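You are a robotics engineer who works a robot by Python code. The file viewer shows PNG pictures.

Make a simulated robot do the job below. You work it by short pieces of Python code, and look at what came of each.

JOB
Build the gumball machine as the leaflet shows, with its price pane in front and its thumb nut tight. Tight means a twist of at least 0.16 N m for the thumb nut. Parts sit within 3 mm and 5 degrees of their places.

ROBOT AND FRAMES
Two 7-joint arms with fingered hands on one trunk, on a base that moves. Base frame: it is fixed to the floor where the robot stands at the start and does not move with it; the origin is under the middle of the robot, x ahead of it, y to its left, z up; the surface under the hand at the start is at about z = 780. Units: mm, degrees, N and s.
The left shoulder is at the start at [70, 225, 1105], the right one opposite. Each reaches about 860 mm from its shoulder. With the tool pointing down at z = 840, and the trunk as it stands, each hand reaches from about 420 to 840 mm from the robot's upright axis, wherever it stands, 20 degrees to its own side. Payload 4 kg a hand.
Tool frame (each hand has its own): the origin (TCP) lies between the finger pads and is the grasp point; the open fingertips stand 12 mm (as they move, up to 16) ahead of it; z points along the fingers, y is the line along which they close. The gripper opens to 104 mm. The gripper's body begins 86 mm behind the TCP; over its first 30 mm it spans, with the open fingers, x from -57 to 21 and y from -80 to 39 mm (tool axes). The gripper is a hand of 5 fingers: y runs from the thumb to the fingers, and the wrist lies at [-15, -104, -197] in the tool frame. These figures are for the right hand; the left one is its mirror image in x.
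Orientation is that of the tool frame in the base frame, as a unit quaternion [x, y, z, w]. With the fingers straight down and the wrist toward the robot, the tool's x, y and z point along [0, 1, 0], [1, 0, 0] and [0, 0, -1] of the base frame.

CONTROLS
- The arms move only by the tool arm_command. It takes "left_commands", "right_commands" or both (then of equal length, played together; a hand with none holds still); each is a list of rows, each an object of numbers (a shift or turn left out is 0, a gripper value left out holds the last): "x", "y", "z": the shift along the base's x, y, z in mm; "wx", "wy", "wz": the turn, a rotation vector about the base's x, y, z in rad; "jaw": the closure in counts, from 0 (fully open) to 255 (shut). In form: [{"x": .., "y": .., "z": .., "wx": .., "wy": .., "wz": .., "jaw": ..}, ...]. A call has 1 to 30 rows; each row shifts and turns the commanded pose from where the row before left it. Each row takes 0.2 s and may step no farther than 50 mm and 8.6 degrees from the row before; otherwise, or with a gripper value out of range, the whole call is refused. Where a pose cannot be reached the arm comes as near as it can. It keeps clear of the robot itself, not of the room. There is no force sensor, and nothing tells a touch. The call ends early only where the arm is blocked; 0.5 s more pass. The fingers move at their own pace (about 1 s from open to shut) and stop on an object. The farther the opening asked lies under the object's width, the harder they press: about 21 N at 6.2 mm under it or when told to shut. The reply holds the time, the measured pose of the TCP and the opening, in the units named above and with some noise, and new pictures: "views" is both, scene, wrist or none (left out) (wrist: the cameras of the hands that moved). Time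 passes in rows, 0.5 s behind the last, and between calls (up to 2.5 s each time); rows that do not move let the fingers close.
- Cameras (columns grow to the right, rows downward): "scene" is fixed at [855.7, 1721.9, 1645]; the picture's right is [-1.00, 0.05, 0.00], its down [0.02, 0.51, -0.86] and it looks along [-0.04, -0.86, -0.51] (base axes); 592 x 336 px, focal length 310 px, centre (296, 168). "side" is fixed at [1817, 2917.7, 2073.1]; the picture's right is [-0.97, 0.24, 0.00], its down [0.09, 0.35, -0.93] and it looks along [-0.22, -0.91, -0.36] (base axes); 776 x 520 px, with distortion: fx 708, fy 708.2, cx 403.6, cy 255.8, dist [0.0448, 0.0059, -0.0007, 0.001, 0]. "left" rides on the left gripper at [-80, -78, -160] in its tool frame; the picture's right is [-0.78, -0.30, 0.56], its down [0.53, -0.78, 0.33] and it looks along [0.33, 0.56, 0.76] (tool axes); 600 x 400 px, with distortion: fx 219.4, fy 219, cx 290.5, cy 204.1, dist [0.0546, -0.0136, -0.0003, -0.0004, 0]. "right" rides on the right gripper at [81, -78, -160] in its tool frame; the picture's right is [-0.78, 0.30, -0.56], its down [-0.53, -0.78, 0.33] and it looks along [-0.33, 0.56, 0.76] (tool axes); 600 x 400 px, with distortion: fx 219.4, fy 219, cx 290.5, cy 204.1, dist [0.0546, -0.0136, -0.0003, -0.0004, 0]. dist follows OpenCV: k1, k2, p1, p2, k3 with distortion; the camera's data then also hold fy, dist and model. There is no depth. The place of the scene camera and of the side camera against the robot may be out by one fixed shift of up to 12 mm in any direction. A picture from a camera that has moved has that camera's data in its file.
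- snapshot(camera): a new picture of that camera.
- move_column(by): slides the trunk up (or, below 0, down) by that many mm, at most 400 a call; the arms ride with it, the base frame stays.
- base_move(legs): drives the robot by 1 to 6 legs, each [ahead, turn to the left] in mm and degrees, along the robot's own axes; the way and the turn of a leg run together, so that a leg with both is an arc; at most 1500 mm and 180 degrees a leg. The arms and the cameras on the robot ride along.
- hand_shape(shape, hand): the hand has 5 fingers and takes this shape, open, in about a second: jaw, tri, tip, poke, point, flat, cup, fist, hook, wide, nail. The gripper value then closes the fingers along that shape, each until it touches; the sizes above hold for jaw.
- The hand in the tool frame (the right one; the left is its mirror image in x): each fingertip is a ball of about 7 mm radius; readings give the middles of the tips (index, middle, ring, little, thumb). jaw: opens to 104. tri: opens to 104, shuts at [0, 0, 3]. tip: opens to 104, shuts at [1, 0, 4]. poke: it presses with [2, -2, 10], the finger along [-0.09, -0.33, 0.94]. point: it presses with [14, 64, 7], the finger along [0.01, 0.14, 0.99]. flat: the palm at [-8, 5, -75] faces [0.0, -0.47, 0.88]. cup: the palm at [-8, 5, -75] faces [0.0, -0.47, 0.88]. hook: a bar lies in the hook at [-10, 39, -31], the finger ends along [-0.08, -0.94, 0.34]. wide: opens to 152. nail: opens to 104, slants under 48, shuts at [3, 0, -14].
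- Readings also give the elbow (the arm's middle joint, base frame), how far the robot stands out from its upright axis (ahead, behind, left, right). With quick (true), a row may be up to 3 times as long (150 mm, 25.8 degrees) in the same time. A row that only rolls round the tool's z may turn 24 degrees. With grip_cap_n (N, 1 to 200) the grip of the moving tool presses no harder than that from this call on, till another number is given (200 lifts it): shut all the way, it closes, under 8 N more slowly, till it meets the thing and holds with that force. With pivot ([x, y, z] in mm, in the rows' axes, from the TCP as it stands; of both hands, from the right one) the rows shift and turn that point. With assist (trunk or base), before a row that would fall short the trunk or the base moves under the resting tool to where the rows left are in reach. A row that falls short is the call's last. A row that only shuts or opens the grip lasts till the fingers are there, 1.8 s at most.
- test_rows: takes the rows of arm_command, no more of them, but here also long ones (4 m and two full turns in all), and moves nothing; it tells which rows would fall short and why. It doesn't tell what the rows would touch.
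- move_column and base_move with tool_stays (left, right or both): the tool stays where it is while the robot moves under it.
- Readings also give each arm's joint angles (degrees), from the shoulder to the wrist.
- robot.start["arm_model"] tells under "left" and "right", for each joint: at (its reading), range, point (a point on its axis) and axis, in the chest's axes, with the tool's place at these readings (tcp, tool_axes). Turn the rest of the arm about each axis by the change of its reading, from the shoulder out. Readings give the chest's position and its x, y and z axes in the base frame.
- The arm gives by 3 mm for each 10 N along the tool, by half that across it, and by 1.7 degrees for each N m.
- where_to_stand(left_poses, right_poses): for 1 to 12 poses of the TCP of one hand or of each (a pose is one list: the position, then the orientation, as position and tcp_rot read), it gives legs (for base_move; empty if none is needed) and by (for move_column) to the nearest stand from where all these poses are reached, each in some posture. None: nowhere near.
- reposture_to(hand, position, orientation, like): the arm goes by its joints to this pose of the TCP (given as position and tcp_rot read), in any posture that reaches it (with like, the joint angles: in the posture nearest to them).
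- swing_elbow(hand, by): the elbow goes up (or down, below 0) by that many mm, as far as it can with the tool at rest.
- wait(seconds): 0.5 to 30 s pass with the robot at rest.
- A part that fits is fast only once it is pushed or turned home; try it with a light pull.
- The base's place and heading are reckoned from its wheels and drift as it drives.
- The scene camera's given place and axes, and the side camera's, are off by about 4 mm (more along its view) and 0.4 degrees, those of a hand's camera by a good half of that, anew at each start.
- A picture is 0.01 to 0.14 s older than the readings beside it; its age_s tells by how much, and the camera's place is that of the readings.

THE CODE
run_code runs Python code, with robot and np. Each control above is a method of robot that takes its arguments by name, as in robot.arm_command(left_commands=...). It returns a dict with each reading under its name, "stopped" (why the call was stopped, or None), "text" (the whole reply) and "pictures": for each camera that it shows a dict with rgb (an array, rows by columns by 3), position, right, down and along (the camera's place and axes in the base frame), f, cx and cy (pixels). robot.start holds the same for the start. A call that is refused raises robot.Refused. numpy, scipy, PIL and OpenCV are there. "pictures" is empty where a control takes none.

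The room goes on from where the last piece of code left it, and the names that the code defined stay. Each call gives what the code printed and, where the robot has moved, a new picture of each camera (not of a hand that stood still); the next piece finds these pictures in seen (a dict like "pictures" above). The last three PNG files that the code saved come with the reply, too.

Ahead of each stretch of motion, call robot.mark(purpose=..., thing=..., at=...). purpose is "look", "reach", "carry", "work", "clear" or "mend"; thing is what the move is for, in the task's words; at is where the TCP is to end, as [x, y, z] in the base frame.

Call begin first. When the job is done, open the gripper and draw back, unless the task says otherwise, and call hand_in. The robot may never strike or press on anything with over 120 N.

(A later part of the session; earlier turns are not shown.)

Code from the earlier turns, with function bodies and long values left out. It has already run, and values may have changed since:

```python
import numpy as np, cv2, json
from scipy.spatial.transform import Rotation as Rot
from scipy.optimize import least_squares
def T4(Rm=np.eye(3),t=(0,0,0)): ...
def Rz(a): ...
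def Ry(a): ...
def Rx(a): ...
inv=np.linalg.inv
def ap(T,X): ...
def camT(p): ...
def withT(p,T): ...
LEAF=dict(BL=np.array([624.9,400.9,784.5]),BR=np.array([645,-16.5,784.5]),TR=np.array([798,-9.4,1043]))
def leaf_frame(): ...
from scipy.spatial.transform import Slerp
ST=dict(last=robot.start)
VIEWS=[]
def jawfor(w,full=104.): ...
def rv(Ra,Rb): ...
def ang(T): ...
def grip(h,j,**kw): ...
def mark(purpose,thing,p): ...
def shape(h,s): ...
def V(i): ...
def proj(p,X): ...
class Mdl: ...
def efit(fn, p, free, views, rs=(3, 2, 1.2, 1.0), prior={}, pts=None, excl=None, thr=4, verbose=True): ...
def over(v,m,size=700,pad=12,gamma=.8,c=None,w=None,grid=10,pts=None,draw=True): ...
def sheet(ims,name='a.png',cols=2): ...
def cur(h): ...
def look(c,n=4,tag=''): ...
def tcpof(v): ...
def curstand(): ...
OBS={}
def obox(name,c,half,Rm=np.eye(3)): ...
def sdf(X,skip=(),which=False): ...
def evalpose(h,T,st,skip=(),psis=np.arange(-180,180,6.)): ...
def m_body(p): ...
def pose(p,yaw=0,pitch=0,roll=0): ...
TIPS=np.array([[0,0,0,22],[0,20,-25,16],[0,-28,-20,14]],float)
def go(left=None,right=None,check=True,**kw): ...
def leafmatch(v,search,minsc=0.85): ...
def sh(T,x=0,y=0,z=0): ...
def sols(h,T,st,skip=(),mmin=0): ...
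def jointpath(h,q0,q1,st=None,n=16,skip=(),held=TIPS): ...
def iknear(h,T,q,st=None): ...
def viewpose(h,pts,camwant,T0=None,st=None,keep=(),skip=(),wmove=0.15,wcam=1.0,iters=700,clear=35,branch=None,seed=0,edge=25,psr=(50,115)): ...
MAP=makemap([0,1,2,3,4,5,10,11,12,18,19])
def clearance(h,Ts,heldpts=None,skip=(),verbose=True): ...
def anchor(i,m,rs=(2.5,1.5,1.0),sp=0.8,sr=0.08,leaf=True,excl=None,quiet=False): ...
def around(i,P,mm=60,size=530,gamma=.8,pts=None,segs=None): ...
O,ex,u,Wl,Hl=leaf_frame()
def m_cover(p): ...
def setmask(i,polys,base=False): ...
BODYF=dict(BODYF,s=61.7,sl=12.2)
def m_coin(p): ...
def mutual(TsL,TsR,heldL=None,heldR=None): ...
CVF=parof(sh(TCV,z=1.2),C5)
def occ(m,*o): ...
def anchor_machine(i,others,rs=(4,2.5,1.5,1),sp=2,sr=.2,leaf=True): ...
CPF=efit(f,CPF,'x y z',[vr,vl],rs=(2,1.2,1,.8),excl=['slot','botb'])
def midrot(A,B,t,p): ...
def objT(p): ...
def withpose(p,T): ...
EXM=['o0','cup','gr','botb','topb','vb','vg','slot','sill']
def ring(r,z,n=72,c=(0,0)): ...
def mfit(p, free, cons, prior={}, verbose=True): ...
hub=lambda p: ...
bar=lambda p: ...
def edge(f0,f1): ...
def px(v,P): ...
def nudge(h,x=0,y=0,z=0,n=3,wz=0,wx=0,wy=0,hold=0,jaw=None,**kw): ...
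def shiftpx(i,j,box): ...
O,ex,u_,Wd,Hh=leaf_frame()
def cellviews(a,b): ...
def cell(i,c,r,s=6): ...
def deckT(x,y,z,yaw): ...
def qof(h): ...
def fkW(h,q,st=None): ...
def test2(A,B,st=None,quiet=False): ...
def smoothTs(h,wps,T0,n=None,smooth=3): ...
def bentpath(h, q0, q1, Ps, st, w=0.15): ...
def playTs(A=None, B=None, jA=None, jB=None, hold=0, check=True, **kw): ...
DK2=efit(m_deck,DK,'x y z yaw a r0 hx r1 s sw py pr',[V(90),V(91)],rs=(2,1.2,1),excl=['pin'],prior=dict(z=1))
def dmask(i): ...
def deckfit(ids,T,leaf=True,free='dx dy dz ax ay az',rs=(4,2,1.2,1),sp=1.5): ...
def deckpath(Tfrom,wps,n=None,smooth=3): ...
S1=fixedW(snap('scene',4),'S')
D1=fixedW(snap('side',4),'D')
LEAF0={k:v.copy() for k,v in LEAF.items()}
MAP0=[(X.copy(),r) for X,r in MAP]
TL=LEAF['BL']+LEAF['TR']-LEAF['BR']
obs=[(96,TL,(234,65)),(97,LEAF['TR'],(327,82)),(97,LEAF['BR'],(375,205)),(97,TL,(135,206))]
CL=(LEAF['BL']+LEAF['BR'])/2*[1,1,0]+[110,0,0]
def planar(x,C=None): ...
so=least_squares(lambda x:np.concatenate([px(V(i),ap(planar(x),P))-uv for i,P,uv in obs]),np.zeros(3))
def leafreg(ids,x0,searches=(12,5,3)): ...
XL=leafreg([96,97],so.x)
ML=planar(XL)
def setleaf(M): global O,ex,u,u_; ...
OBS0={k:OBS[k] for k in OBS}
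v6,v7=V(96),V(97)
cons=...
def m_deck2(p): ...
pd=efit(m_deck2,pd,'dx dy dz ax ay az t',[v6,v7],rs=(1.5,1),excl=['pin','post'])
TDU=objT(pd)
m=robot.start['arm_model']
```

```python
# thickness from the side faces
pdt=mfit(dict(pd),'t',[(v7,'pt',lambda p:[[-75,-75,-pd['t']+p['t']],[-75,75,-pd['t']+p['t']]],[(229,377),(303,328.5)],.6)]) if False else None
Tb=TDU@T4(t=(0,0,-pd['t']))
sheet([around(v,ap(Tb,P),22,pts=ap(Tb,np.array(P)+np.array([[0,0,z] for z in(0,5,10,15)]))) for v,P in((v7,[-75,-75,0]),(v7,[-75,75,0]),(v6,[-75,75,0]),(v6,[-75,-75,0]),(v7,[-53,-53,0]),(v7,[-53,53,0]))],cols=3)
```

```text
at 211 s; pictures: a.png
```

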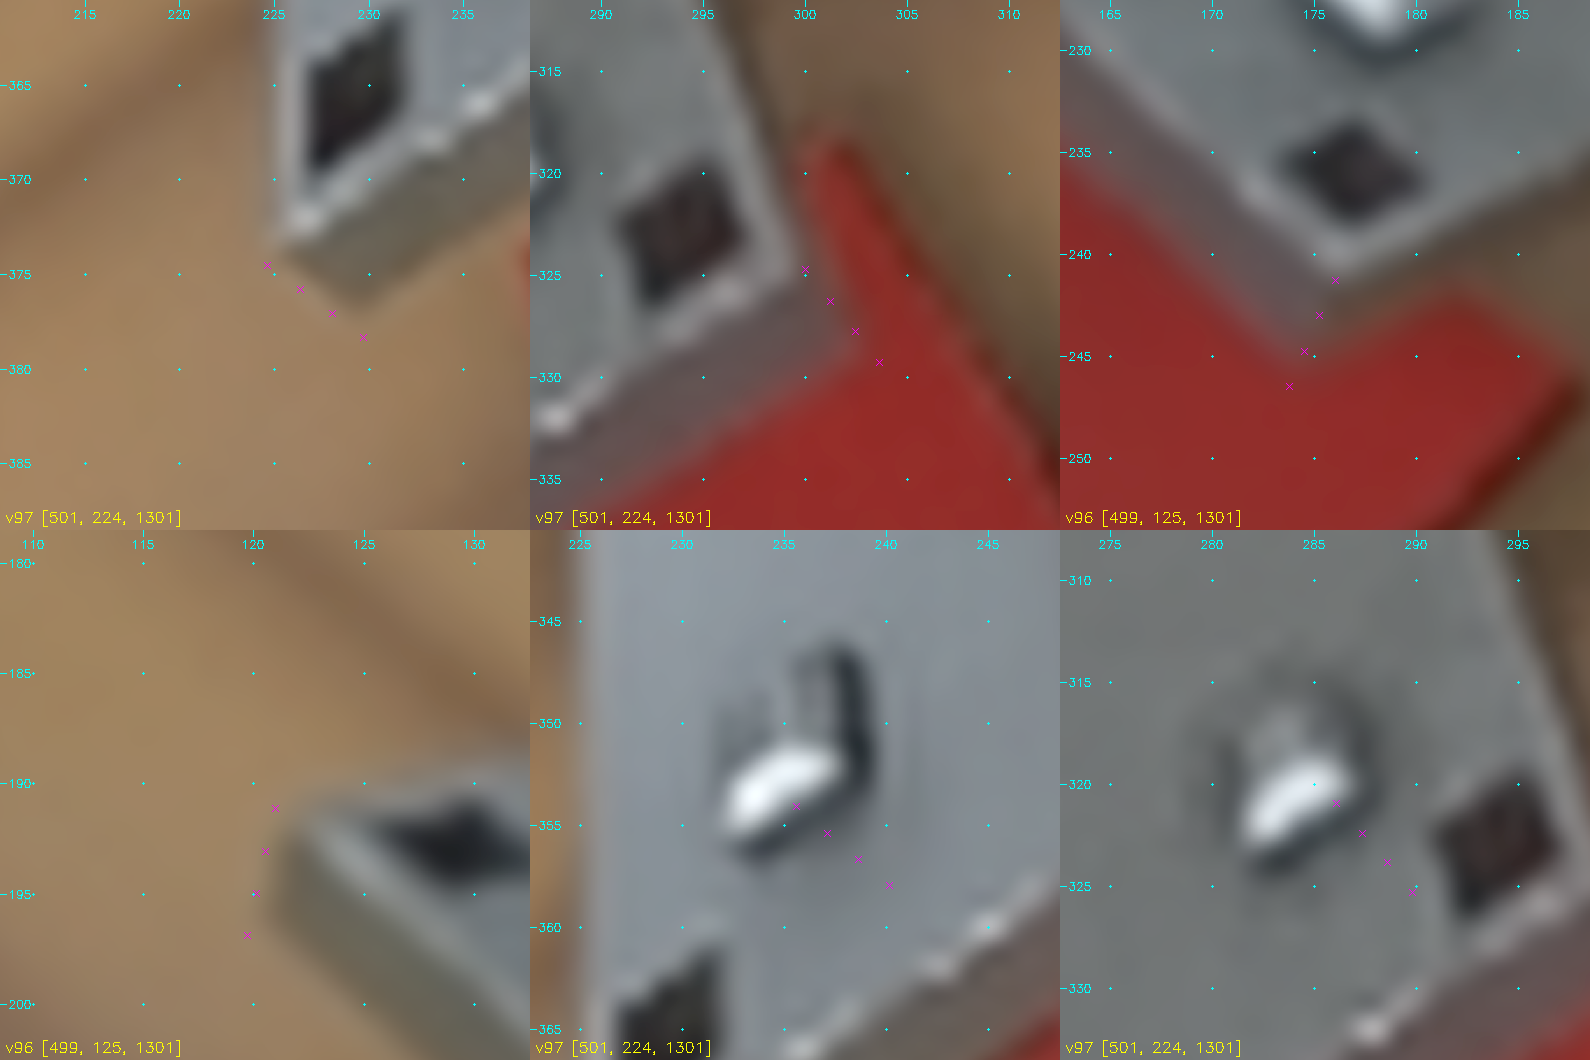

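```python
DK2['t']=14.
p=withpose(DK2,TDU)
c0=[(v6,'pt',lambda p:[[-29,0,-14],[0,0,-14],[-66,-66,-14],[-66,66,-14],[66,66,-14]],[(170,208.5),(181.7,204.5),(129.2,192.7),(176.6,236),(223,214)],.4),
(v7,'pt',lambda p:[[-29,0,-14],[0,0,-14],[-66,-66,-14],[-66,66,-14],[66,-66,-14]],[(259.3,325.5),(257.3,313.3),(229.2,365.6),(294,323),(228.6,305.6)],.4)]
p=mfit(p,'dx dy dz ax ay az',c0);TDU=objT(p);dzz=780-ap(TDU,[[75,75,0],[75,-75,0]])[:,2].mean();print('edge z err',dzz)
ray=TDU[:3,3]-(v6['position']+v7['position'])/2;TDU[:3,3]+=ray/ray[2]*dzz;print(TDU[:3,3],ap(TDU,[[0,52,42],[0,-52,42],[-75,0,-7]]))
del OBS['deck'],OBS['deckposts']
obox('lid',(502,366,787),(82,82,7));obox('boss',(502,366,798),(22,22,14))
def HGf(psi=0,alpha=12,x=-24,y=26): return pose((x,y,-7),psi,90+alpha,0)
print(HGf().round(2))
def dp(h,Ts,st,skip=(),psis=np.arange(-30,170,5.),maxstep=28,q0=None,verbose=True):
    sts=st if isinstance(st,list) and hasattr(st[0],'__len__') else [st]*len(Ts)
    L=[]
    for T,s in zip(Ts,sts):
        e=evalpose(h,T,s,skip,psis)
        if e is None: return -99,None
        sc=np.minimum(np.minimum(e['m'],e['ce']/1.5),e['cs']/1.5);L.append((e['Q'],sc,e['ps']))
    val=L[0][1].copy();cost=np.zeros(len(val));back=[]
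    if q0 is not None: val=np.where(np.abs(L[0][0]-q0).max(1)<maxstep,val,-99)
    for (Qa,_,_),(Qb,sb,_) in zip(L,L[1:]):
        D=np.abs(Qb[:,None]-Qa[None]).max(2);c=cost[None]+np.linalg.norm(Qb[:,None]-Qa[None],axis=2)
        v=np.where(D<maxstep,np.minimum(val[None],sb[:,None]),-99);j=(np.minimum(v,30)-c*.01).argmax(1);k=np.arange(len(j));val=v[k,j];cost=c[k,j];back.append(j)
    i=(np.minimum(val,30)-cost*.01).argmax();best=val[i];path=[i]
    for j in back[::-1]: path.append(j[path[-1]])
    path=path[::-1];return best,[(L[k][0][i].round().astype(int).tolist(),int(L[k][2][i]),int(L[k][1][i])) for k,i in enumerate(path)]
def deckpose(P,slope,roll,yaw=0): # P: pinch point; slope: local +x below the horizon; roll 180 = upside down
    R=Rz(yaw)@Ry(slope)@Rx(roll);return T4(R,np.array(P,float)-R@np.array([-24,26,-7]))
def flip(sg,yawmid=0,slopemid=58,Pm=(560,380,990)):
    P0=ap(TDU,[-24,26,-7]);E=ap(TDU,[75,0,0]);ax=TDU[:3,1]
    piv=lambda a:T4(Rot.from_rotvec(np.radians(a)*ax*np.sign(ax[1])).as_matrix())
    D1=T4(t=E)@piv(20)@T4(t=-E)@TDU;P1=ap(D1,[-24,26,-7])+[-12,0,4]
    K=[TDU,deckpose(P1,49,180,-4.5),deckpose(P1+[-35,0,50],55,180,-4.5)]
    for k in range(1,7):
        t=k/6;K.append(deckpose((P1+[-35,0,50])*(1-t)+np.array(Pm)*t+[0,0,20*np.sin(np.pi*t)],55+(slopemid-55)*np.sin(np.pi*t)-15*t*t,180+sg*30*k,-4.5+yawmid*np.sin(np.pi*t)))
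    K+=[deckpose((510,350,1060),18,0),deckpose((475,310,1105),0,0),deckpose((470,200,1105),0,0),deckpose((470,200,1040),0,0),deckpose((470,200,975),0,0)]
    return K
def dense(K,n=3): return [K[0]]+[midrot(a,b,t,a[:3,3]*(1-t)+b[:3,3]*t) for a,b in zip(K,K[1:]) for t in np.arange(1,n+1)/n]
res=[]
for sg in(1,-1):
  for psi in(0,-25):
    for s in([2,5,12,1262],[2,5,12,1120],[-80,-12,12,1262],[-80,-12,12,1120],[-80,-12,12,1000]):
        Ts=[D@HGf(psi) for D in dense(flip(sg))];b,pth=dp('left',Ts,s);res.append((b,sg,psi,s));print(sg,psi,s,round(b),pth and (pth[0],pth[-1]))
```

```text
dx=-0.49(0.56) dy=0.56(0.84) dz=-1.98(1.73) ax=0.30(0.54) ay=0.28(0.45) az=-0.07(0.23)
  res [-0.3, -0.2, -0.2, 0.2, 0.2, 0.1, 0.7, 0.1, 1.1, 0.3, -0.3, 0.3, -0.0, -0.3, -0.3, 0.2, 0.0, 0.3, 0.0, 0.2]
edge z err -2.2677590505755916
[630.4 367.2 817.2] [[605.5 316.8 781. ]
 [613.7 420.5 780.4]
 [568.9 372.3 860.5]]
[[  0.   -0.2   1.  -24. ]
 [  1.    0.    0.   26. ]
 [  0.    1.    0.2  -7. ]
 [  0.    0.    0.    1. ]]
1 0 [2, 5, 12, 1262] 3 (([39, -16, 25, 65, 158, 87, -31], -30, 3), ([31, 30, -89, 81, 71, 95, -44], 75, 20))
1 0 [2, 5, 12, 1120] -99 (([96, 34, -114, 78, -85, 61, 27], 110, 32), ([69, 35, -123, 110, -85, -108, 119], 105, 6))
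1 0 [-80, -12, 12, 1262] -99 None
1 0 [-80, -12, 12, 1120] -99 None
1 0 [-80, -12, 12, 1000] -99 None
1 -25 [2, 5, 12, 1262] -14 (([36, -11, 1, 61, 157, 86, 8], -10, 6), ([-2, -6, 5, 77, 148, -74, -139], -10, 0))
1 -25 [2, 5, 12, 1120] -99 (([85, 27, -97, 76, 70, -82, -124], 95, 33), ([78, 39, -133, 106, 89, 101, -32], 120, 12))
1 -25 [-80, -12, 12, 1262] -99 None
1 -25 [-80, -12, 12, 1120] -99 None
1 -25 [-80, -12, 12, 1000] -99 None
-1 0 [2, 5, 12, 1262] 21 (([68, 30, -91, 65, -107, 61, 22], 90, 49), ([-5, 5, -21, 81, 9, 65, -9], 5, 21))
-1 0 [2, 5, 12, 1120] 16 (([96, 34, -114, 78, -85, 61, 27], 110, 32), ([55, 40, -106, 110, 87, 96, -61], 90, 19))
-1 0 [-80, -12, 12, 1262] -99 None
-1 0 [-80, -12, 12, 1120] -99 None
-1 0 [-80, -12, 12, 1000] -99 None
-1 -25 [2, 5, 12, 1262] 7 (([66, 21, -89, 61, -126, 73, 52], 85, 37), ([-2, 0, -3, 77, -23, 71, 35], 0, 12))
-1 -25 [2, 5, 12, 1120] 12 (([94, 25, -113, 76, -99, 73, 59], 110, 33), ([70, 44, -122, 106, 83, 93, -31], 110, 12))
-1 -25 [-80, -12, 12, 1262] -99 None
-1 -25 [-80, -12, 12, 1120] -99 None
-1 -25 [-80, -12, 12, 1000] -99 None
at 211 s; pictures: none, as the robot has not moved
```

```python
K=flip(-1);Ts=[D@HGf(0) for D in dense(K)]
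for s in([2,5,12,1262],[2,5,12,1200]):
    b,pth=dp('left',Ts,s);print(s,b)
    for T,p_ in list(zip(Ts,pth))[::3]:print('  ',T[:3,3].round().astype(int).tolist(),p_)
dpts=np.array([[x,y,z] for x in np.linspace(-75,75,9) for y in np.linspace(-75,75,9) for z in(-14,0)]+[[0,52,42],[0,-52,42]]+[[x,y,-23] for x in(-53,53) for y in(-53,53)],float)
print([round(sdf(ap(D,dpts),('rod',)).min()) for D in dense(K)]);clearance('left',Ts)
print(qof('left'),qof('right'))
sols('left',Ts[0],curstand())
```

```text
[2, 5, 12, 1262] 21.01633874445963
   [611, 343, 835] ([68, 30, -91, 65, -107, 61, 22], 90, 49)
   [623, 341, 864] ([74, 12, -91, 33, -94, 82, 5], 90, 21)
   [588, 341, 914] ([78, 20, -91, 48, -92, 93, 12], 90, 22)
   [583, 348, 937] ([77, 24, -84, 43, -76, 92, 23], 85, 22)
   [579, 354, 957] ([68, 33, -64, 50, -72, 88, 42], 70, 26)
   [574, 361, 972] ([57, 44, -56, 64, -58, 69, 58], 70, 45)
   [569, 367, 982] ([40, 52, -45, 79, -48, 44, 67], 70, 64)
   [565, 374, 987] ([20, 50, -30, 91, -31, 19, 62], 65, 53)
   [560, 380, 990] ([4, 31, -11, 98, -10, 5, 42], 40, 46)
   [510, 350, 1060] ([-5, 18, -4, 106, 10, 22, 10], 25, 37)
   [475, 310, 1105] ([-6, 15, -8, 106, 13, 42, 1], 20, 33)
   [470, 200, 1105] ([-8, 6, -20, 108, 13, 41, -14], 5, 25)
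   [470, 200, 1040] ([-8, 6, -20, 96, 10, 53, -11], 5, 25)
   [470, 200, 975] ([-5, 5, -21, 81, 9, 65, -9], 5, 21)
[2, 5, 12, 1200] 21.991157957542118
   [611, 343, 835] ([87, 31, -114, 72, -90, 54, 27], 110, 32)
   [623, 341, 864] ([88, 15, -117, 43, -69, 79, 8], 115, 30)
   [588, 341, 914] ([95, 19, -117, 53, -67, 87, 12], 115, 28)
   [583, 348, 937] ([96, 24, -117, 47, -46, 86, 21], 115, 28)
   [579, 354, 957] ([95, 36, -113, 54, -32, 77, 36], 110, 33)
   [574, 361, 972] ([95, 49, -115, 68, -15, 57, 44], 110, 31)
   [569, 367, 982] ([94, 60, -117, 85, 11, 35, 36], 110, 29)
   [565, 374, 987] ([78, 67, -105, 98, 69, 24, -9], 105, 41)
   [560, 380, 990] ([61, 65, -93, 106, 113, 44, -40], 100, 37)
   [510, 350, 1060] ([58, 65, -96, 115, 101, 71, -43], 100, 29)
   [475, 310, 1105] ([54, 59, -94, 115, 87, 84, -47], 95, 28)
   [470, 200, 1105] ([49, 43, -92, 118, 87, 84, -65], 80, 26)
   [470, 200, 1040] ([44, 40, -94, 108, 81, 88, -59], 80, 26)
   [470, 200, 975] ([39, 36, -95, 95, 76, 93, -52], 80, 21)
[-3, -2, 1, 5, 20, 34, 49, 47, 43, 32, 29, 29, 30, 32, 32, 33, 36, 42, 53, 61, 53, 46, 48, 53, 66, 78, 97, 121, 138, 159, 182, 182, 182, 182, 160, 139, 117, 95, 74, 52]
hand [49, 52, 51, 54, 57, 60, 68, 78, 89, 99, 109, 119, 130, 139, 149, 157, 163, 165, 165, 161, 156, 151, 135, 119, 105, 105, 106, 107, 106, 106, 102, 91, 62, 41, 41, 41, 41, 34, 15, 1]
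held [0, 0, 0, 0, 0, 0, 0, 0, 0, 0, 0, 0, 0, 0, 0, 0, 0, 0, 0, 0, 0, 0, 0, 0, 0, 0, 0, 0, 0, 0, 0, 0, 0, 0, 0, 0, 0, 0, 0, 0]
[ 109.8   39.2 -112.3   88.5  111.7  -40.1   22.4] [ 65.5  20.  -49.3  99.3  45.5 -88.   61.4]
  ps -24..12 best -12 s=12 [36, -7, 9, 65, -7, -90, 158] hand 49
  ps 48..138 best 114 s=16 [81, 27, -118, 65, 92, -48, -156] hand 49
  ps -24..-24 best -24 s=1 [38, -13, 20, 65, 163, 88, -28] hand 49
  ps 18..138 best 90 s=49 [68, 30, -91, 65, -107, 61, 22] hand 49
at 211 s; pictures: none, as the robot has not moved
```

```python
HG=HGf(0,12)
PICK=TDU@HG;PRE=TDU@T4(t=(-85,0,0))@HG;print(PRE[:3,3],ang(PRE))
s=list(curstand())
for nm,T in(('pre',PRE),('pre up',sh(PRE,z=40,x=-20))):
    q1=iknear('left',T,[68,30,-91,65,-107,61,22]);print(nm,q1.round().tolist(),jointpath('left',qof('left'),q1,n=16))
    print('   wrist',[ap(fkW('left',qof('left')*(1-t)+q1*t),[15,-104,-197]).round().astype(int).tolist() for t in np.linspace(0,1,9)])
Ds=dense(K);print('flip wrist',[ap(D@HG,[15,-104,-197]).round().astype(int).tolist() for D in Ds[::3]])
keep=[((494,174,1100),(85,85,40)),((400,190,1050),(110,110,120))]
TOB=viewpose('right',[[494,174,1072],[494,174,1112],[419,99,1112],[569,99,1112],[494,174,950],[600,370,860]],np.array([430,-70,1165]),keep=keep,wmove=.2,iters=900,psr=(20,115),clear=25)
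```

```text
[537.4 348.8 877.5] [175.5 -48.3   0.3]
pre [70.0, 44.0, -92.0, 90.0, -111.0, 64.0, 33.0] [([580, 224, 1124], 86), ([612, 241, 1119], 117), ([639, 251, 1120], 136), ([660, 254, 1126], 142), ([673, 250, 1133], 119), ([678, 240, 1138], 100), ([675, 225, 1138], 87), ([665, 209, 1131], 83), ([649, 195, 1116], 89), ([630, 184, 1093], 68), ([610, 180, 1062], 36), ([589, 186, 1026], 22), ([571, 201, 988], 12), ([557, 226, 950], 20), ([546, 260, 917], 3), ([540, 302, 892], 26), ([537, 349, 878], 45)]
   wrist [[499, 330, 1304], [500, 330, 1276], [499, 331, 1248], [496, 332, 1220], [492, 334, 1192], [486, 335, 1165], [478, 337, 1138], [469, 339, 1112], [459, 341, 1086]]
pre up [72.0, 49.0, -89.0, 98.0, -110.0, 70.0, 36.0] [([580, 224, 1124], 86), ([611, 239, 1121], 116), ([636, 246, 1126], 135), ([655, 247, 1135], 147), ([665, 240, 1146], 127), ([666, 227, 1154], 110), ([659, 211, 1157], 97), ([645, 194, 1153], 92), ([626, 179, 1139], 96), ([603, 169, 1117], 67), ([580, 166, 1088], 29), ([559, 173, 1053], 4), ([541, 190, 1016], -1), ([528, 218, 980], 11), ([520, 255, 950], 24), ([517, 300, 928], 44), ([517, 349, 918], 70)]
   wrist [[499, 330, 1304], [496, 330, 1278], [492, 330, 1254], [486, 331, 1230], [478, 332, 1207], [470, 334, 1186], [461, 336, 1165], [450, 338, 1145], [439, 341, 1126]]
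flip wrist [[532, 335, 1044], [617, 326, 1087], [605, 325, 1136], [601, 405, 1152], [562, 472, 1146], [498, 510, 1120], [427, 510, 1078], [370, 473, 1030], [339, 412, 991], [303, 365, 977], [304, 325, 962], [299, 215, 962], [299, 215, 897], [299, 215, 832]]
right [ 540.   12. 1026.] [49. 22. 23.] (0, 25, 17, array([ 431.,  -70., 1166.]), [[173.0, 111.0], [170.0, 65.0], [47.0, 81.0], [285.0, 105.0], [178.0, 204.0], [203.0, 173.0]])
at 211 s; pictures: none, as the robot has not moved
```

```python
def qpath(h,q0,q1,n,off,st=None):
    # eased joint interpolation, shifted sideways by off(t) with shoulder and elbow
    out=[];st=curstand() if st is None else st
    for u0 in np.linspace(0,1,n+1)[1:]:
        t=np.interp(u0,[0,.1,.9,1],[0,.06,.95,1]);qn=np.array(q0)*(1-t)+np.array(q1)*t;P=fkW(h,qn,st)[:3,3]+off(t)
        so=least_squares(lambda x:np.r_[fkW(h,np.r_[x,qn[4:]],st)[:3,3]-P,.15*(x-qn[:4])],qn[:4]);T=fkW(h,np.r_[so.x,qn[4:]],st);T[:3,3]=P;out.append(T)
    return out
def steps(Ts): return [(round(np.linalg.norm(a[:3,3]-b[:3,3])),round(np.degrees(np.linalg.norm(rv(a[:3,:3],b[:3,:3]))))) for a,b in zip(Ts,Ts[1:])]
PRE2=TDU@T4(t=(-95,0,0))@HG
q1=iknear('left',PRE2,[68,30,-91,65,-107,61,22])
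A=qpath('left',qof('left'),q1,28,lambda t:np.array([-15,125,15])*np.sin(np.pi*t**1.25));A[-1]=PRE2
print(steps([cur('left')]+A));clearance('left',A,TIPS[:,:3]);print([T[:3,3].round().astype(int).tolist() for T in A[::3]])
B=smoothTs('right',[(TOB,15,None,4)],cur('right'),n=14)[1:];B+=[B[-1]]*(28-len(B));print(mutual(A,B))
test2(A,B)
F=[D@HG for D in K]
test2(A[1::2]+F,B[1::2]+[B[-1]]*len(F))
```

```text
[(15, 5), (14, 4), (16, 5), (24, 8), (21, 8), (17, 8), (14, 8), (10, 8), (6, 8), (4, 8), (5, 8), (9, 8), (13, 8), (16, 8), (20, 8), (22, 9), (25, 9), (26, 9), (27, 9), (27, 9), (27, 9), (26, 9), (24, 9), (22, 9), (19, 9), (9, 5), (7, 4), (6, 4)]
hand [114, 121, 130, 145, 161, 161, 153, 148, 146, 148, 152, 160, 166, 151, 136, 124, 115, 107, 100, 93, 92, 86, 69, 60, 54, 55, 58, 61]
held [118, 127, 139, 159, 178, 194, 208, 210, 212, 215, 219, 209, 194, 177, 158, 141, 126, 118, 115, 115, 97, 84, 81, 86, 87, 79, 74, 71]
[[591, 234, 1122], [628, 272, 1122], [659, 310, 1138], [662, 323, 1151], [638, 317, 1141], [600, 305, 1099], [561, 300, 1031], [535, 309, 956], [527, 334, 898], [529, 350, 882]]
[59, 75, 96, 122, 149, 177, 201, 217, 228, 236, 240, 242, 237, 227, 213, 203, 196, 193, 191, 196, 208, 226, 246, 263, 273, 277, 279, 276]
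every row is in reach
every row is in reach
at 211 s; pictures: scene, side
```

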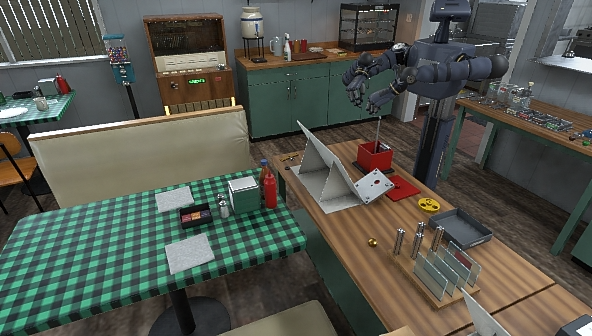

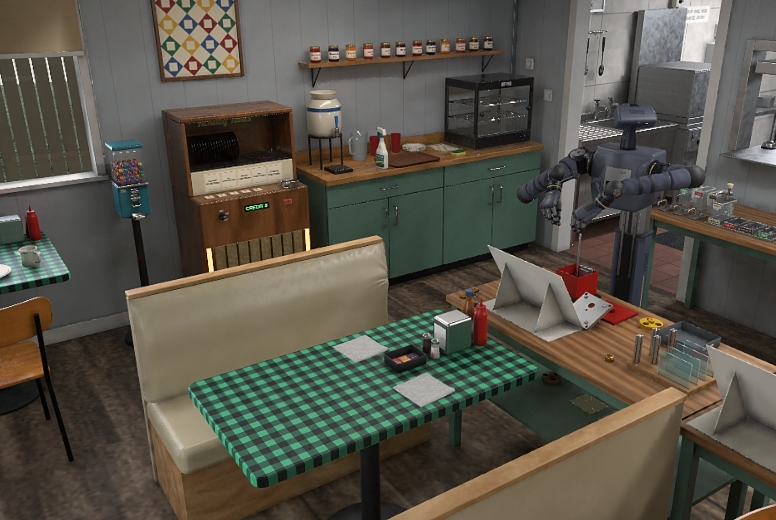

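```python
def resample(Ts,n,vw=1/45.,ww=1/7.5,ease=True):
    d=np.r_[0,np.cumsum([max(np.linalg.norm(a[:3,3]-b[:3,3])*vw,np.degrees(np.linalg.norm(rv(a[:3,:3],b[:3,:3])))*ww,1e-3) for a,b in zip(Ts,Ts[1:])])]
    w=np.ones(n)
    if ease: w[0]=w[-1]=.4;w[1]=w[-2]=.8
    t=np.clip(np.cumsum(w)/w.sum()*d[-1],0,d[-1]);R=Slerp(d,Rot.from_matrix([T[:3,:3] for T in Ts]))(t).as_matrix()
    return [T4(R[k],[np.interp(t[k],d,[T[i,3] for T in Ts]) for i in range(3)]) for k in range(n)]
mark('mend','deck',PICK)
shape('left','jaw')
A2=resample([cur('left')]+A,29,vw=1/28.);print(steps([cur('left')]+A2))
playTs(A2,B,jA=[jawfor(56)],jB=[jawfor(44)])
a=look('right',4,'deck mend R');b=look('left',4,'deck mend L');ia,ib=a['id'],b['id']
p=withpose(DK2,TDU)
sheet([over(V(ib),m_deck2(p),pad=30),over(V(ia),m_deck2(p),pad=30)])
```

```text
left jaw 97.9 [[-7.5, 54.2, 4.1], [9.5, 53.2, 6.2], [29.5, 51.4, 2.7], [41.6, 44.8, -13.1], [0.4, -55.6, 3.1]]
[(10, 3), (20, 6), (24, 8), (22, 8), (19, 8), (16, 8), (12, 8), (9, 8), (5, 8), (4, 8), (6, 8), (9, 8), (13, 8), (16, 8), (18, 8), (20, 8), (22, 8), (23, 8), (23, 8), (23, 8), (23, 8), (23, 8), (22, 8), (21, 8), (19, 8), (17, 8), (16, 8), (11, 6), (5, 3)]
left W [528.1 351.  881.3] ypr [175.3 -48.    0.4] w 55.5 q [102.8, 31.2, -144.3, 91.5, -85.3, 33.9, 39.5] elbow [ 265.   454.8 1313.8]
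   err [-0.7  1.5 -1.1] [-0.1  0.3 -0.1]
right W [ 540.    11.3 1024.1] ypr [48.9 21.6 23.4] w 43.1 q [35.8, 50.3, -42.5, 113.5, 67.1, -41.2, 20.2] elbow [ 306.3 -410.6 1093.9]
   err [-0.5 -0.4 -2. ] [-0.2  0.2 -0.1]
view 98 right deck mend R
view 99 left deck mend L
at 218 s; pictures: scene, right, left, side, a.png
```

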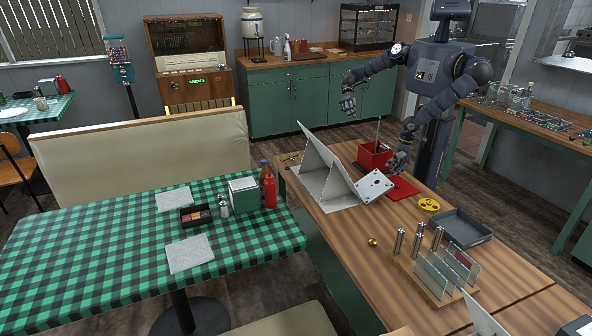

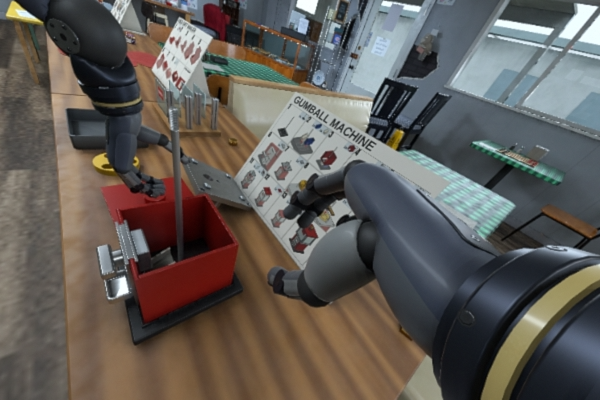

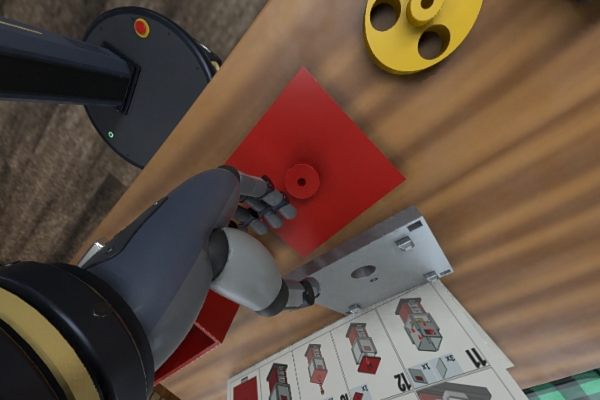

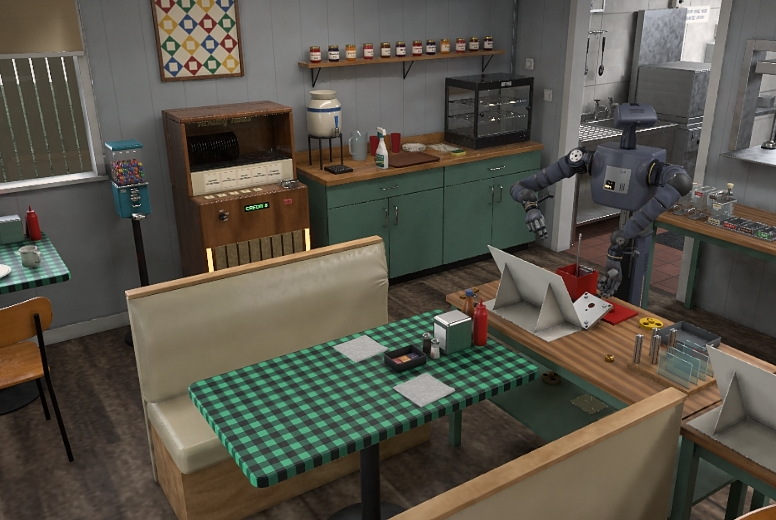

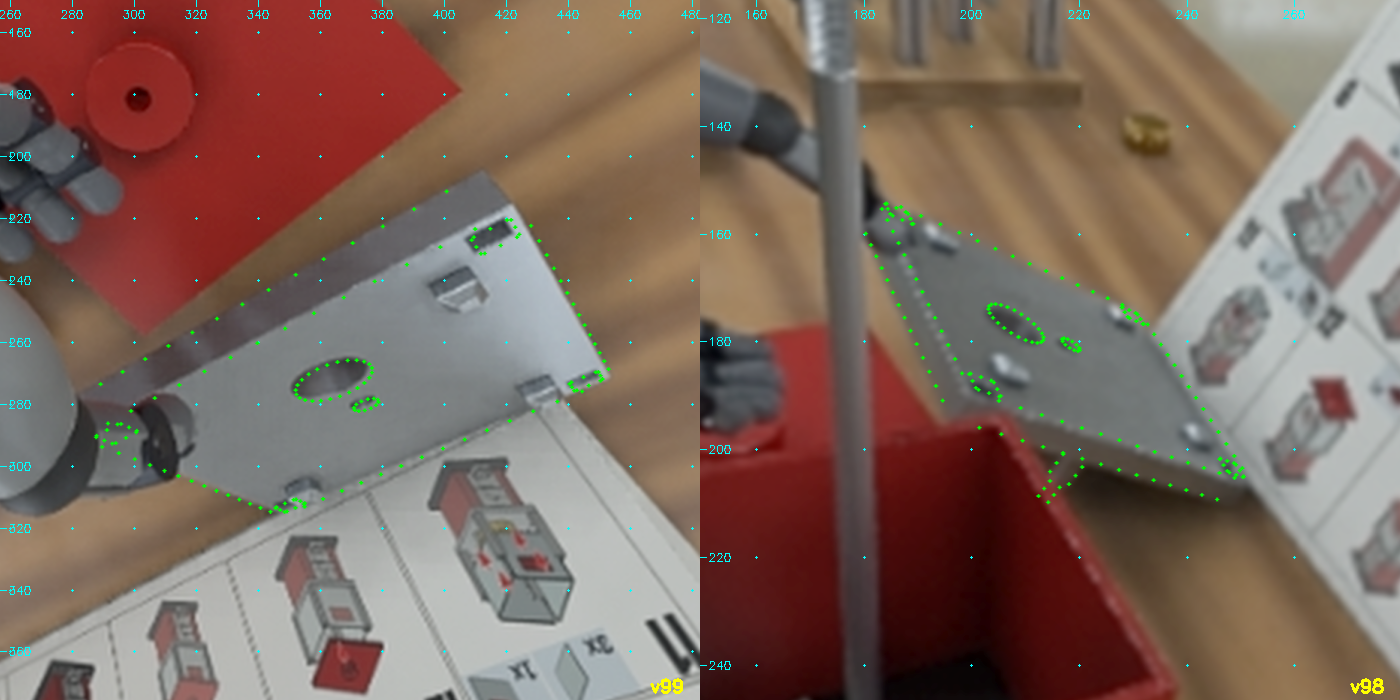

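```python
setmask(99,[[(270,272),(320,275),(322,310),(270,315)]],base=True)
anchor(99,[],rs=(2,),sp=1.5,sr=.1);anchor_machine(98,[])
anchor(99,m_deck2(withpose(DK2,TDU)),rs=(2,1.2),sp=1.5,sr=.05,leaf=False,excl=['pin','post'])
tg=PICK@inv(tcpof(V(99)))@cur('left');print(tg[:3,3]-PICK[:3,3])
ok=test2([midrot(cur('left'),tg,.5,(cur('left')[:3,3]+tg[:3,3])/2),tg]+[D@HG for D in dense(K,2)[1:]],None)
if ok:
    go(left=[(tg,20,None)],smooth=3)
    grip('left',255,grip_cap_n=200)
    a=look('right',4,'deck edge R');b=look('left',4,'deck edge L');ia,ib=a['id'],b['id']
    p=withpose(DK2,TDU)
    sheet([over(V(ib),m_deck2(p),pad=30),over(V(ia),m_deck2(p),pad=30)])
```

```text
anchor 99 n [] 85 shift W [0.69, 0.53, 0.28] rot [-0.09, -0.0, -0.12] med 0.02
anchor 98 n [116, 15] 307 shift W [2.19, 2.94, 2.29] rot [-0.27, 0.0, -0.07] med 0.02
anchor 99 n [128] 0 shift W [0.5, 1.19, 0.76] rot [-0.01, -0.23, 0.02] med 0.13
[-0.9 -1.  -1.4]
every row is in reach
left W [611.2 342.  834.2] ypr [175.4 -48.5   0.2] w 55.5 q [83.1, 25.3, -122.9, 64.1, -84.6, 44.4, 24.2] elbow [ 287.9  423.6 1217.9]
   err [1.1 0.3 0.2] [-0.1 -0.2 -0.1] rows 7
left W [611.6 342.2 834.3] ypr [175.2 -48.8  -0.2] w 7.6 q [83.3, 25.3, -123.2, 64.4, -85.1, 44.1, 24.7] elbow [ 291.8  426.1 1217.9]
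   tips [[-7.3, 9.0, 3.3], [10.2, 8.4, 3.3], [27.2, 10.4, -0.2], [44.5, 11.2, -11.0], [-1.1, -13.8, 3.8]]
view 100 right deck edge R
view 101 left deck edge L
at 222 s; pictures: scene, left, side, a.png
```

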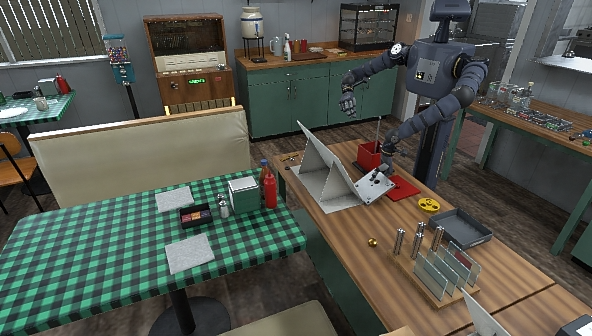

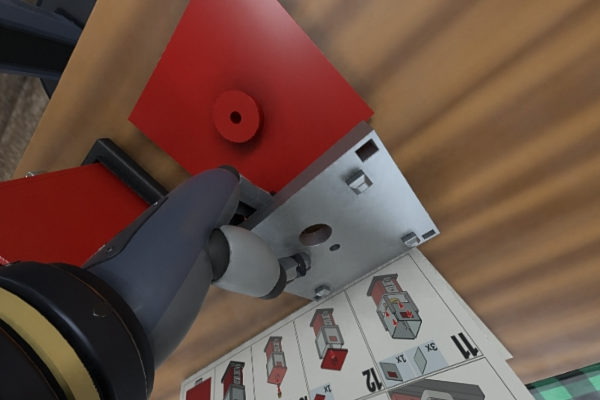

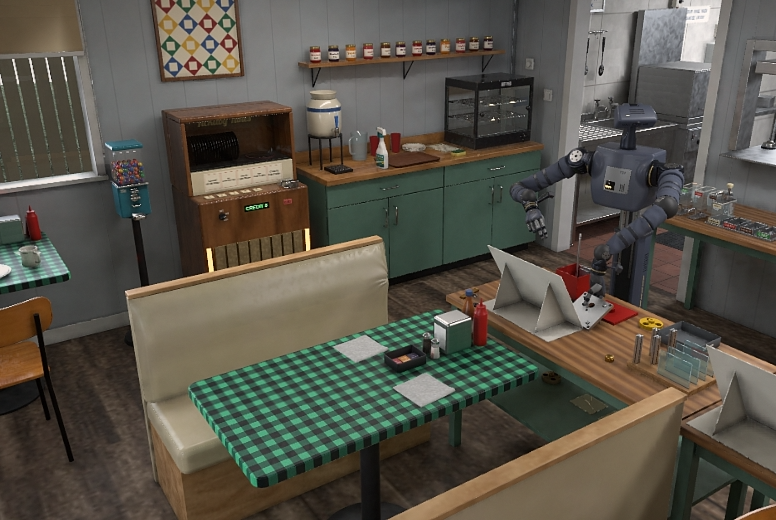

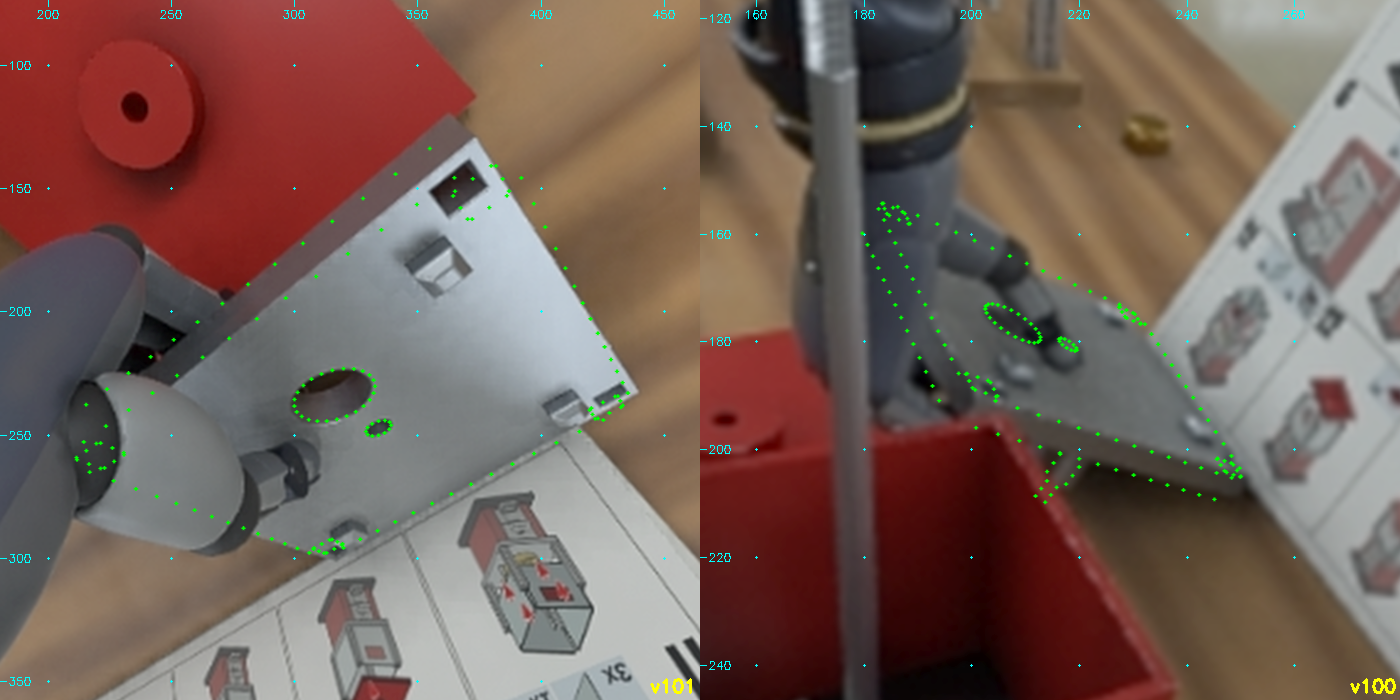

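```python
def emask(i): setmask(i,[[(225,225),(290,245),(312,250),(312,280),(280,300),(215,290)]],base=True)
def inhand(i,T0,pts=None,rs=(3,2,1.2,1)):
    emask(i);v=V(i);p=withpose(DK2,T0)
    if pts: p=mfit(p,'dx dy dz ax ay az',[(v,'pt',lambda p:[a for a,b in pts],[b for a,b in pts],.7)],verbose=False)
    p=efit(m_deck2,p,'dx dy dz ax ay az',[v],rs=rs,excl=['pin','post']);T=objT(p);Hn=inv(T)@tcpof(v)
    print('   TCP in deck',Hn[:3,3],'ypr',ang(Hn),'vs plan',np.degrees(rv(HG[:3,:3],Hn[:3,:3])));return T,Hn
anchor(101,[],rs=(2,),sp=1.5,sr=.1)
T1,H1=inhand(101,TDU,[([-66,-66,-14],(366.5,150)),([66,-66,-14],(428,234)),([0,0,-14],(334.3,247)),([-29,0,-14],(316,234)),([-75,-75,-14],(373.5,129.5)),([75,-75,-14],(439,232.5))])
print('low points',ap(T1,[[75,75,0],[75,-75,0],[0,52,42],[0,-52,42]]))
L=cur('left');E=ap(L,[0,0,0])
Tl=T4(t=L[:3,3]+[-22,0,42])@T4(Ry(8))@T4(L[:3,:3])
go(left=[(sh(L,x=-4,z=8),5,None),(Tl,11,None,2.5)])
print(ST['last']['left_fingertips'])
b=look('left',4,'deck edge lifted L');ib=b['id'];a=look('right',4,'deck edge lifted R')
T2,H2=inhand(ib,tcpof(V(ib))@inv(H1),rs=(6,4,2,1.2,1))
sheet([over(V(101),m_deck2(withpose(DK2,T1)),pad=30),over(V(ib),m_deck2(withpose(DK2,T2)),pad=30)])
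```

```text
anchor 101 n [] 75 shift W [-0.65, 0.76, 0.2] rot [-0.05, -0.04, -0.12] med 0.03
dx=-0.19(0.13) dy=0.36(0.05) dz=-0.39(0.22) ax=-0.22(0.09) ay=-0.33(0.07) az=3.61(0.06)
   n/medres: [(101, 111, 0.15)]
   TCP in deck [-24.9  25.2  -6.1] ypr [  2.9 101.9   2.4] vs plan [2.4 0.1 2.9]
low points [[694.3 291.2 780.7]
 [696.7 441.2 779.3]
 [608.7 315.6 780.7]
 [610.4 419.5 779.7]]
left W [589.3 341.2 877.8] ypr [175.7 -40.3   0.9] w 5.6 q [88.8, 27.2, -121.4, 68.2, -78.7, 56.7, 22.1] elbow [ 287.9  435.6 1246.4]
   err [-0.4 -0.9  1.5] [-0.4  0.5  0.4] rows 8
[[-9.0, 9.4, 4.2], [10.2, 8.4, 3.3], [26.8, 8.3, 0.0], [41.9, 6.8, -12.0], [-2.7, -14.2, 3.4]]
view 102 left deck edge lifted L
view 103 right deck edge lifted R
dx=-3.32(0.19) dy=2.86(0.16) dz=3.57(0.46) ax=0.40(0.25) ay=0.92(0.23) az=0.56(0.18)
   n/medres: [(102, 39, 0.22)]
   TCP in deck [-20.5  27.8  -5. ] ypr [  3.6 101.    2.5] vs plan [2.5 1.  3.6]
at 224 s; pictures: scene, left, side, a.png
```

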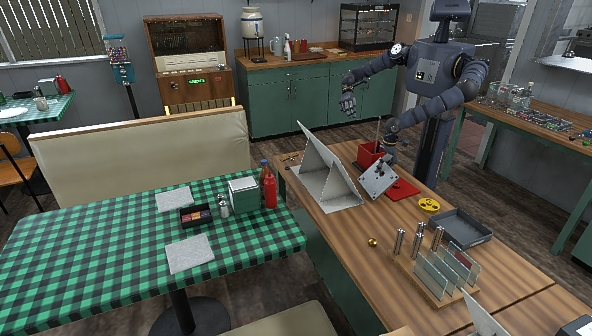

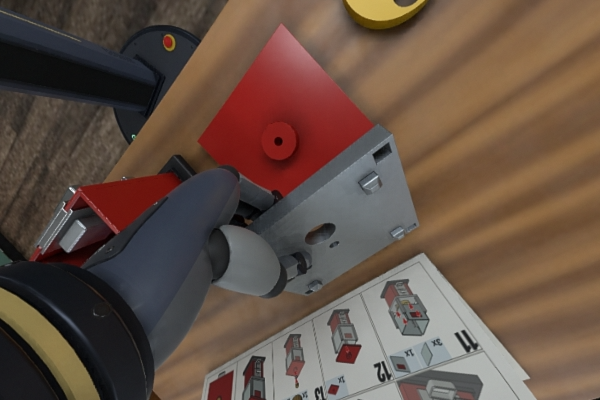

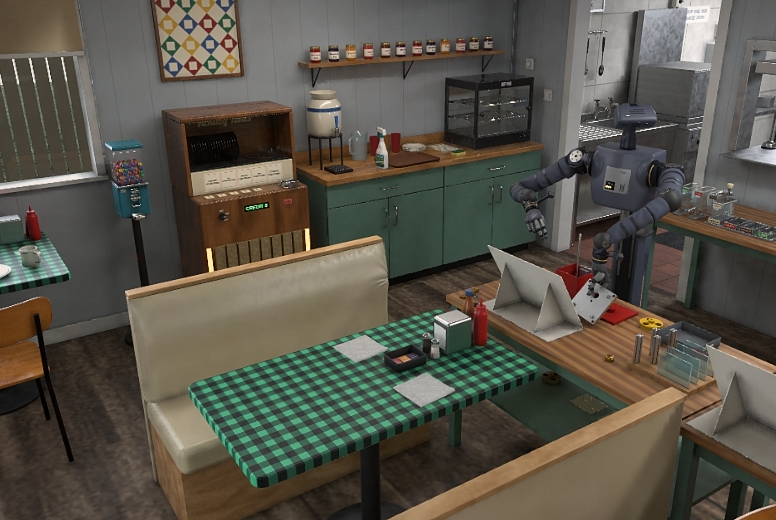

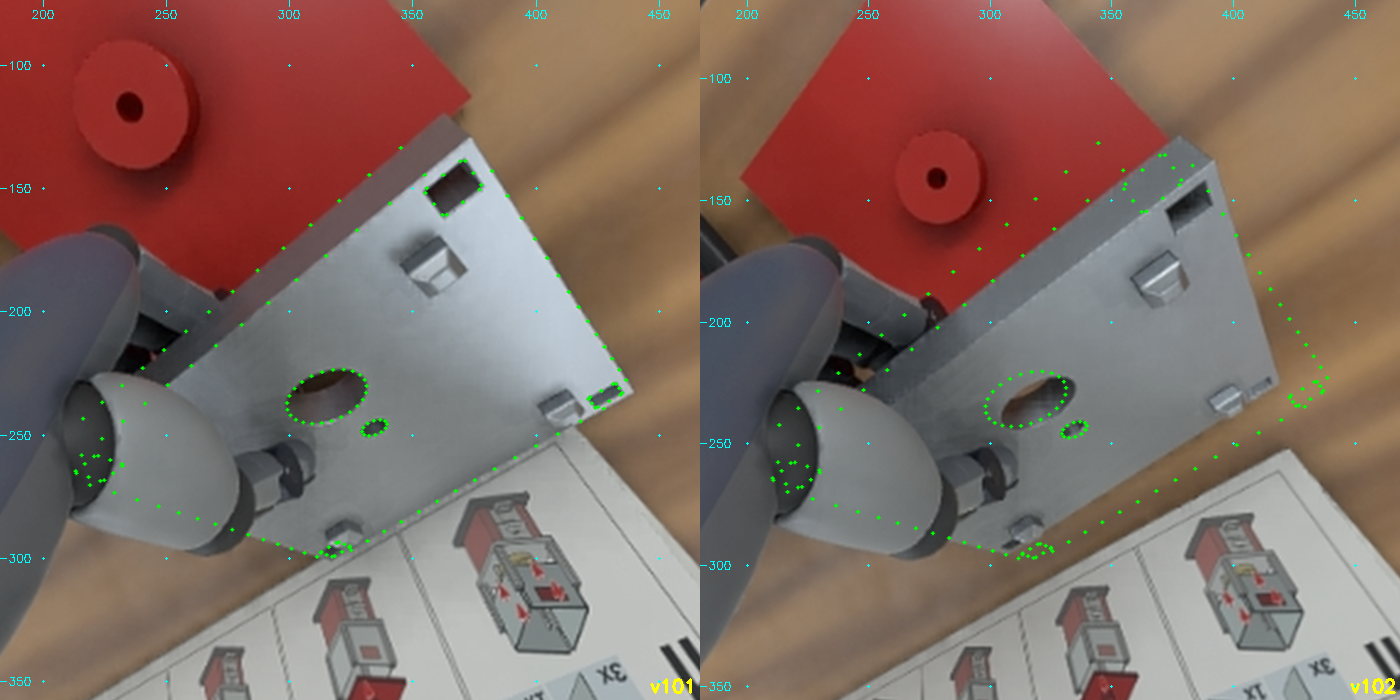

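```python
pts=[([-66,-66,-14],(382,153)),([66,-66,-14],(411.5,226)),([0,0,-14],(334.3,243.5)),([-29,0,-14],(320,233)),([-75,-75,-14],(392.5,133)),([75,-75,-14],(418.5,225)),([-75,-75,0],(378.5,123.5))]
T2,H2=inhand(102,tcpof(V(102))@inv(H1),pts)
b=look('left',4,'deck edge lifted L2');ib=b['id']
T3,H3=inhand(ib,tcpof(V(ib))@inv(H2))
print('low points',ap(T3,[[75,75,0],[75,-75,0],[0,52,42],[0,-52,42]]),'slope',np.degrees(np.arcsin(-T3[2,0])))
sheet([over(V(ib),m_deck2(withpose(DK2,T3)),pad=30),over(V(103),m_deck2(withpose(DK2,T3)),pad=30)])
```

```text
dx=-2.14(0.10) dy=-1.40(0.06) dz=-4.45(0.27) ax=-6.86(0.09) ay=7.97(0.08) az=-2.64(0.08)
   n/medres: [(102, 113, 0.15)]
   TCP in deck [-24.6  27.   -5.6] ypr [-3.4 93.8  6.4] vs plan [ 6.7  8.  -3. ]
view 104 left deck edge lifted L2
dx=-0.00(0.10) dy=-0.00(0.06) dz=0.02(0.27) ax=-0.00(0.09) ay=0.01(0.07) az=0.00(0.08)
   n/medres: [(104, 113, 0.15)]
   TCP in deck [-24.6  27.   -5.6] ypr [-3.4 93.8  6.5] vs plan [ 6.7  8.  -3. ]
low points [[652.5 281.1 809.7]
 [657.8 429.7 789.3]
 [571.1 310.2 830.9]
 [574.8 413.2 816.8]] slope 45.320008991964684
at 224 s; pictures: a.png
```

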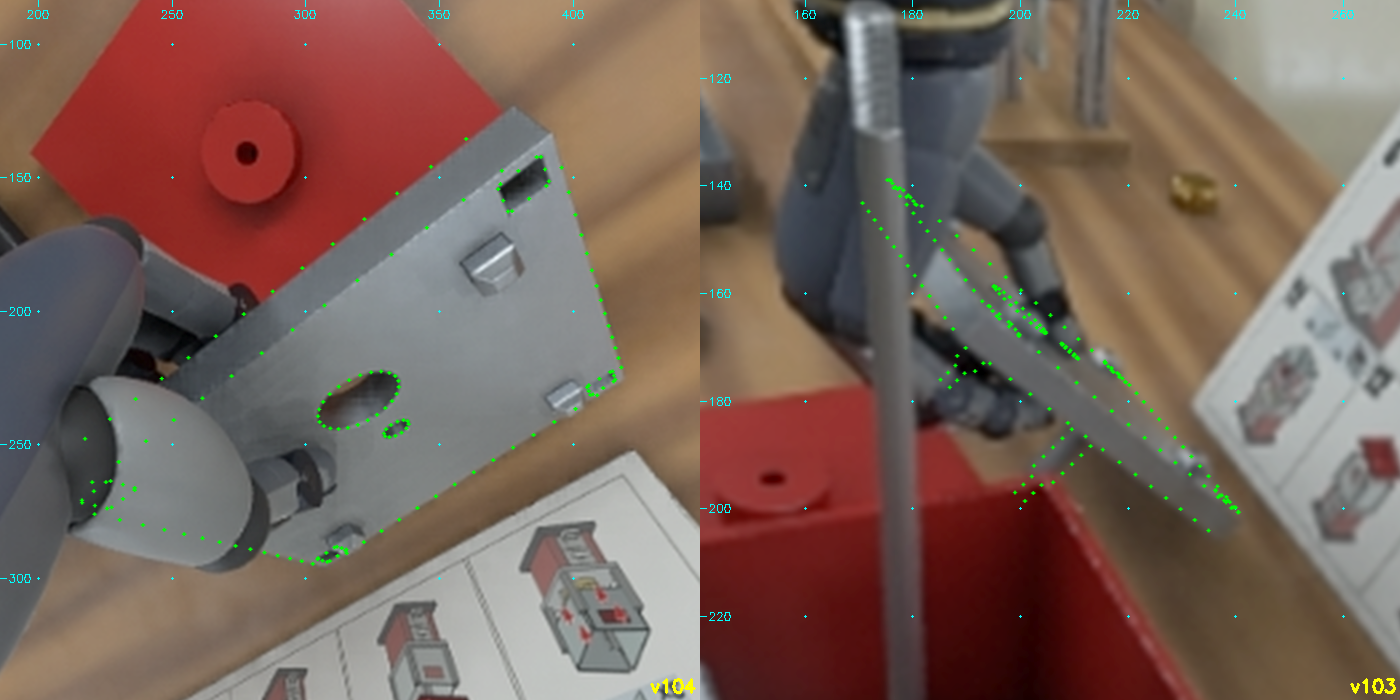

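```python
L=cur('left');F=[D@HG for D in K]
F1=[L,midrot(L,F[2],.5,[578,342,912]),midrot(F[3],L,.2,[570,348,940])]+[sh(T,x=-10) for T in F[4:9]]
A=resample(dense(F1,4),30,vw=1/12.);print(steps([L]+A))
for Hh_ in(H3,HG,pose((-24,26,-7),-12,112,-5)):print([round(sdf(ap(T@inv(Hh_),dpts)).min()) for T in A])
ok=test2(A[1::2]+F[9:],None)
if ok:
    playTs(A,None)
    print(ST['last']['left_fingertips'])
    b=look('left',4,'deck turned L');ib=b['id'];a=look('right',4,'deck turned R');ia=a['id']
    Tg=tcpof(V(ib))@inv(HG)
    sheet([over(V(ib),m_deck2(withpose(DK2,Tg)),pad=30),over(V(ia),m_deck2(withpose(DK2,Tg)),pad=30)])
```

```text
[(5, 1), (9, 2), (12, 3), (11, 3), (9, 7), (9, 7), (9, 7), (5, 7), (4, 7), (4, 7), (4, 7), (4, 7), (4, 7), (4, 7), (4, 7), (4, 7), (4, 7), (3, 7), (3, 7), (3, 7), (3, 7), (2, 7), (2, 7), (2, 7), (2, 7), (2, 7), (2, 7), (2, 7), (2, 6), (1, 3)]
[13, 19, 28, 36, 36, 30, 25, 23, 22, 21, 22, 23, 22, 22, 23, 27, 31, 39, 49, 55, 54, 48, 45, 42, 44, 46, 53, 63, 72, 77]
[33, 39, 47, 55, 54, 52, 44, 38, 34, 32, 30, 30, 28, 25, 23, 24, 27, 29, 33, 40, 51, 60, 55, 49, 45, 44, 46, 50, 57, 61]
[21, 28, 36, 44, 54, 60, 60, 58, 54, 47, 40, 36, 34, 34, 35, 37, 39, 40, 43, 45, 48, 50, 54, 59, 61, 58, 56, 57, 58, 59]
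every row is in reach
left W [549.3 379.9 989.2] ypr [-4.5 61.8  0.2] w 5.3 q [3.3, 34.8, -14.0, 99.1, 34.0, 5.9, 0.4] elbow [ 19.3 425.9 990.3]
   err [-0.7 -0.1 -0.8] [ 0.2  0.2 -0. ]
[[-3.8, 8.3, 3.3], [11.2, 9.4, 3.1], [27.7, 7.7, 0.6], [41.6, 7.6, -12.8], [0.9, -13.5, 3.3]]
view 105 left deck turned L
view 106 right deck turned R
at 232 s; pictures: scene, left, side, a.png
```

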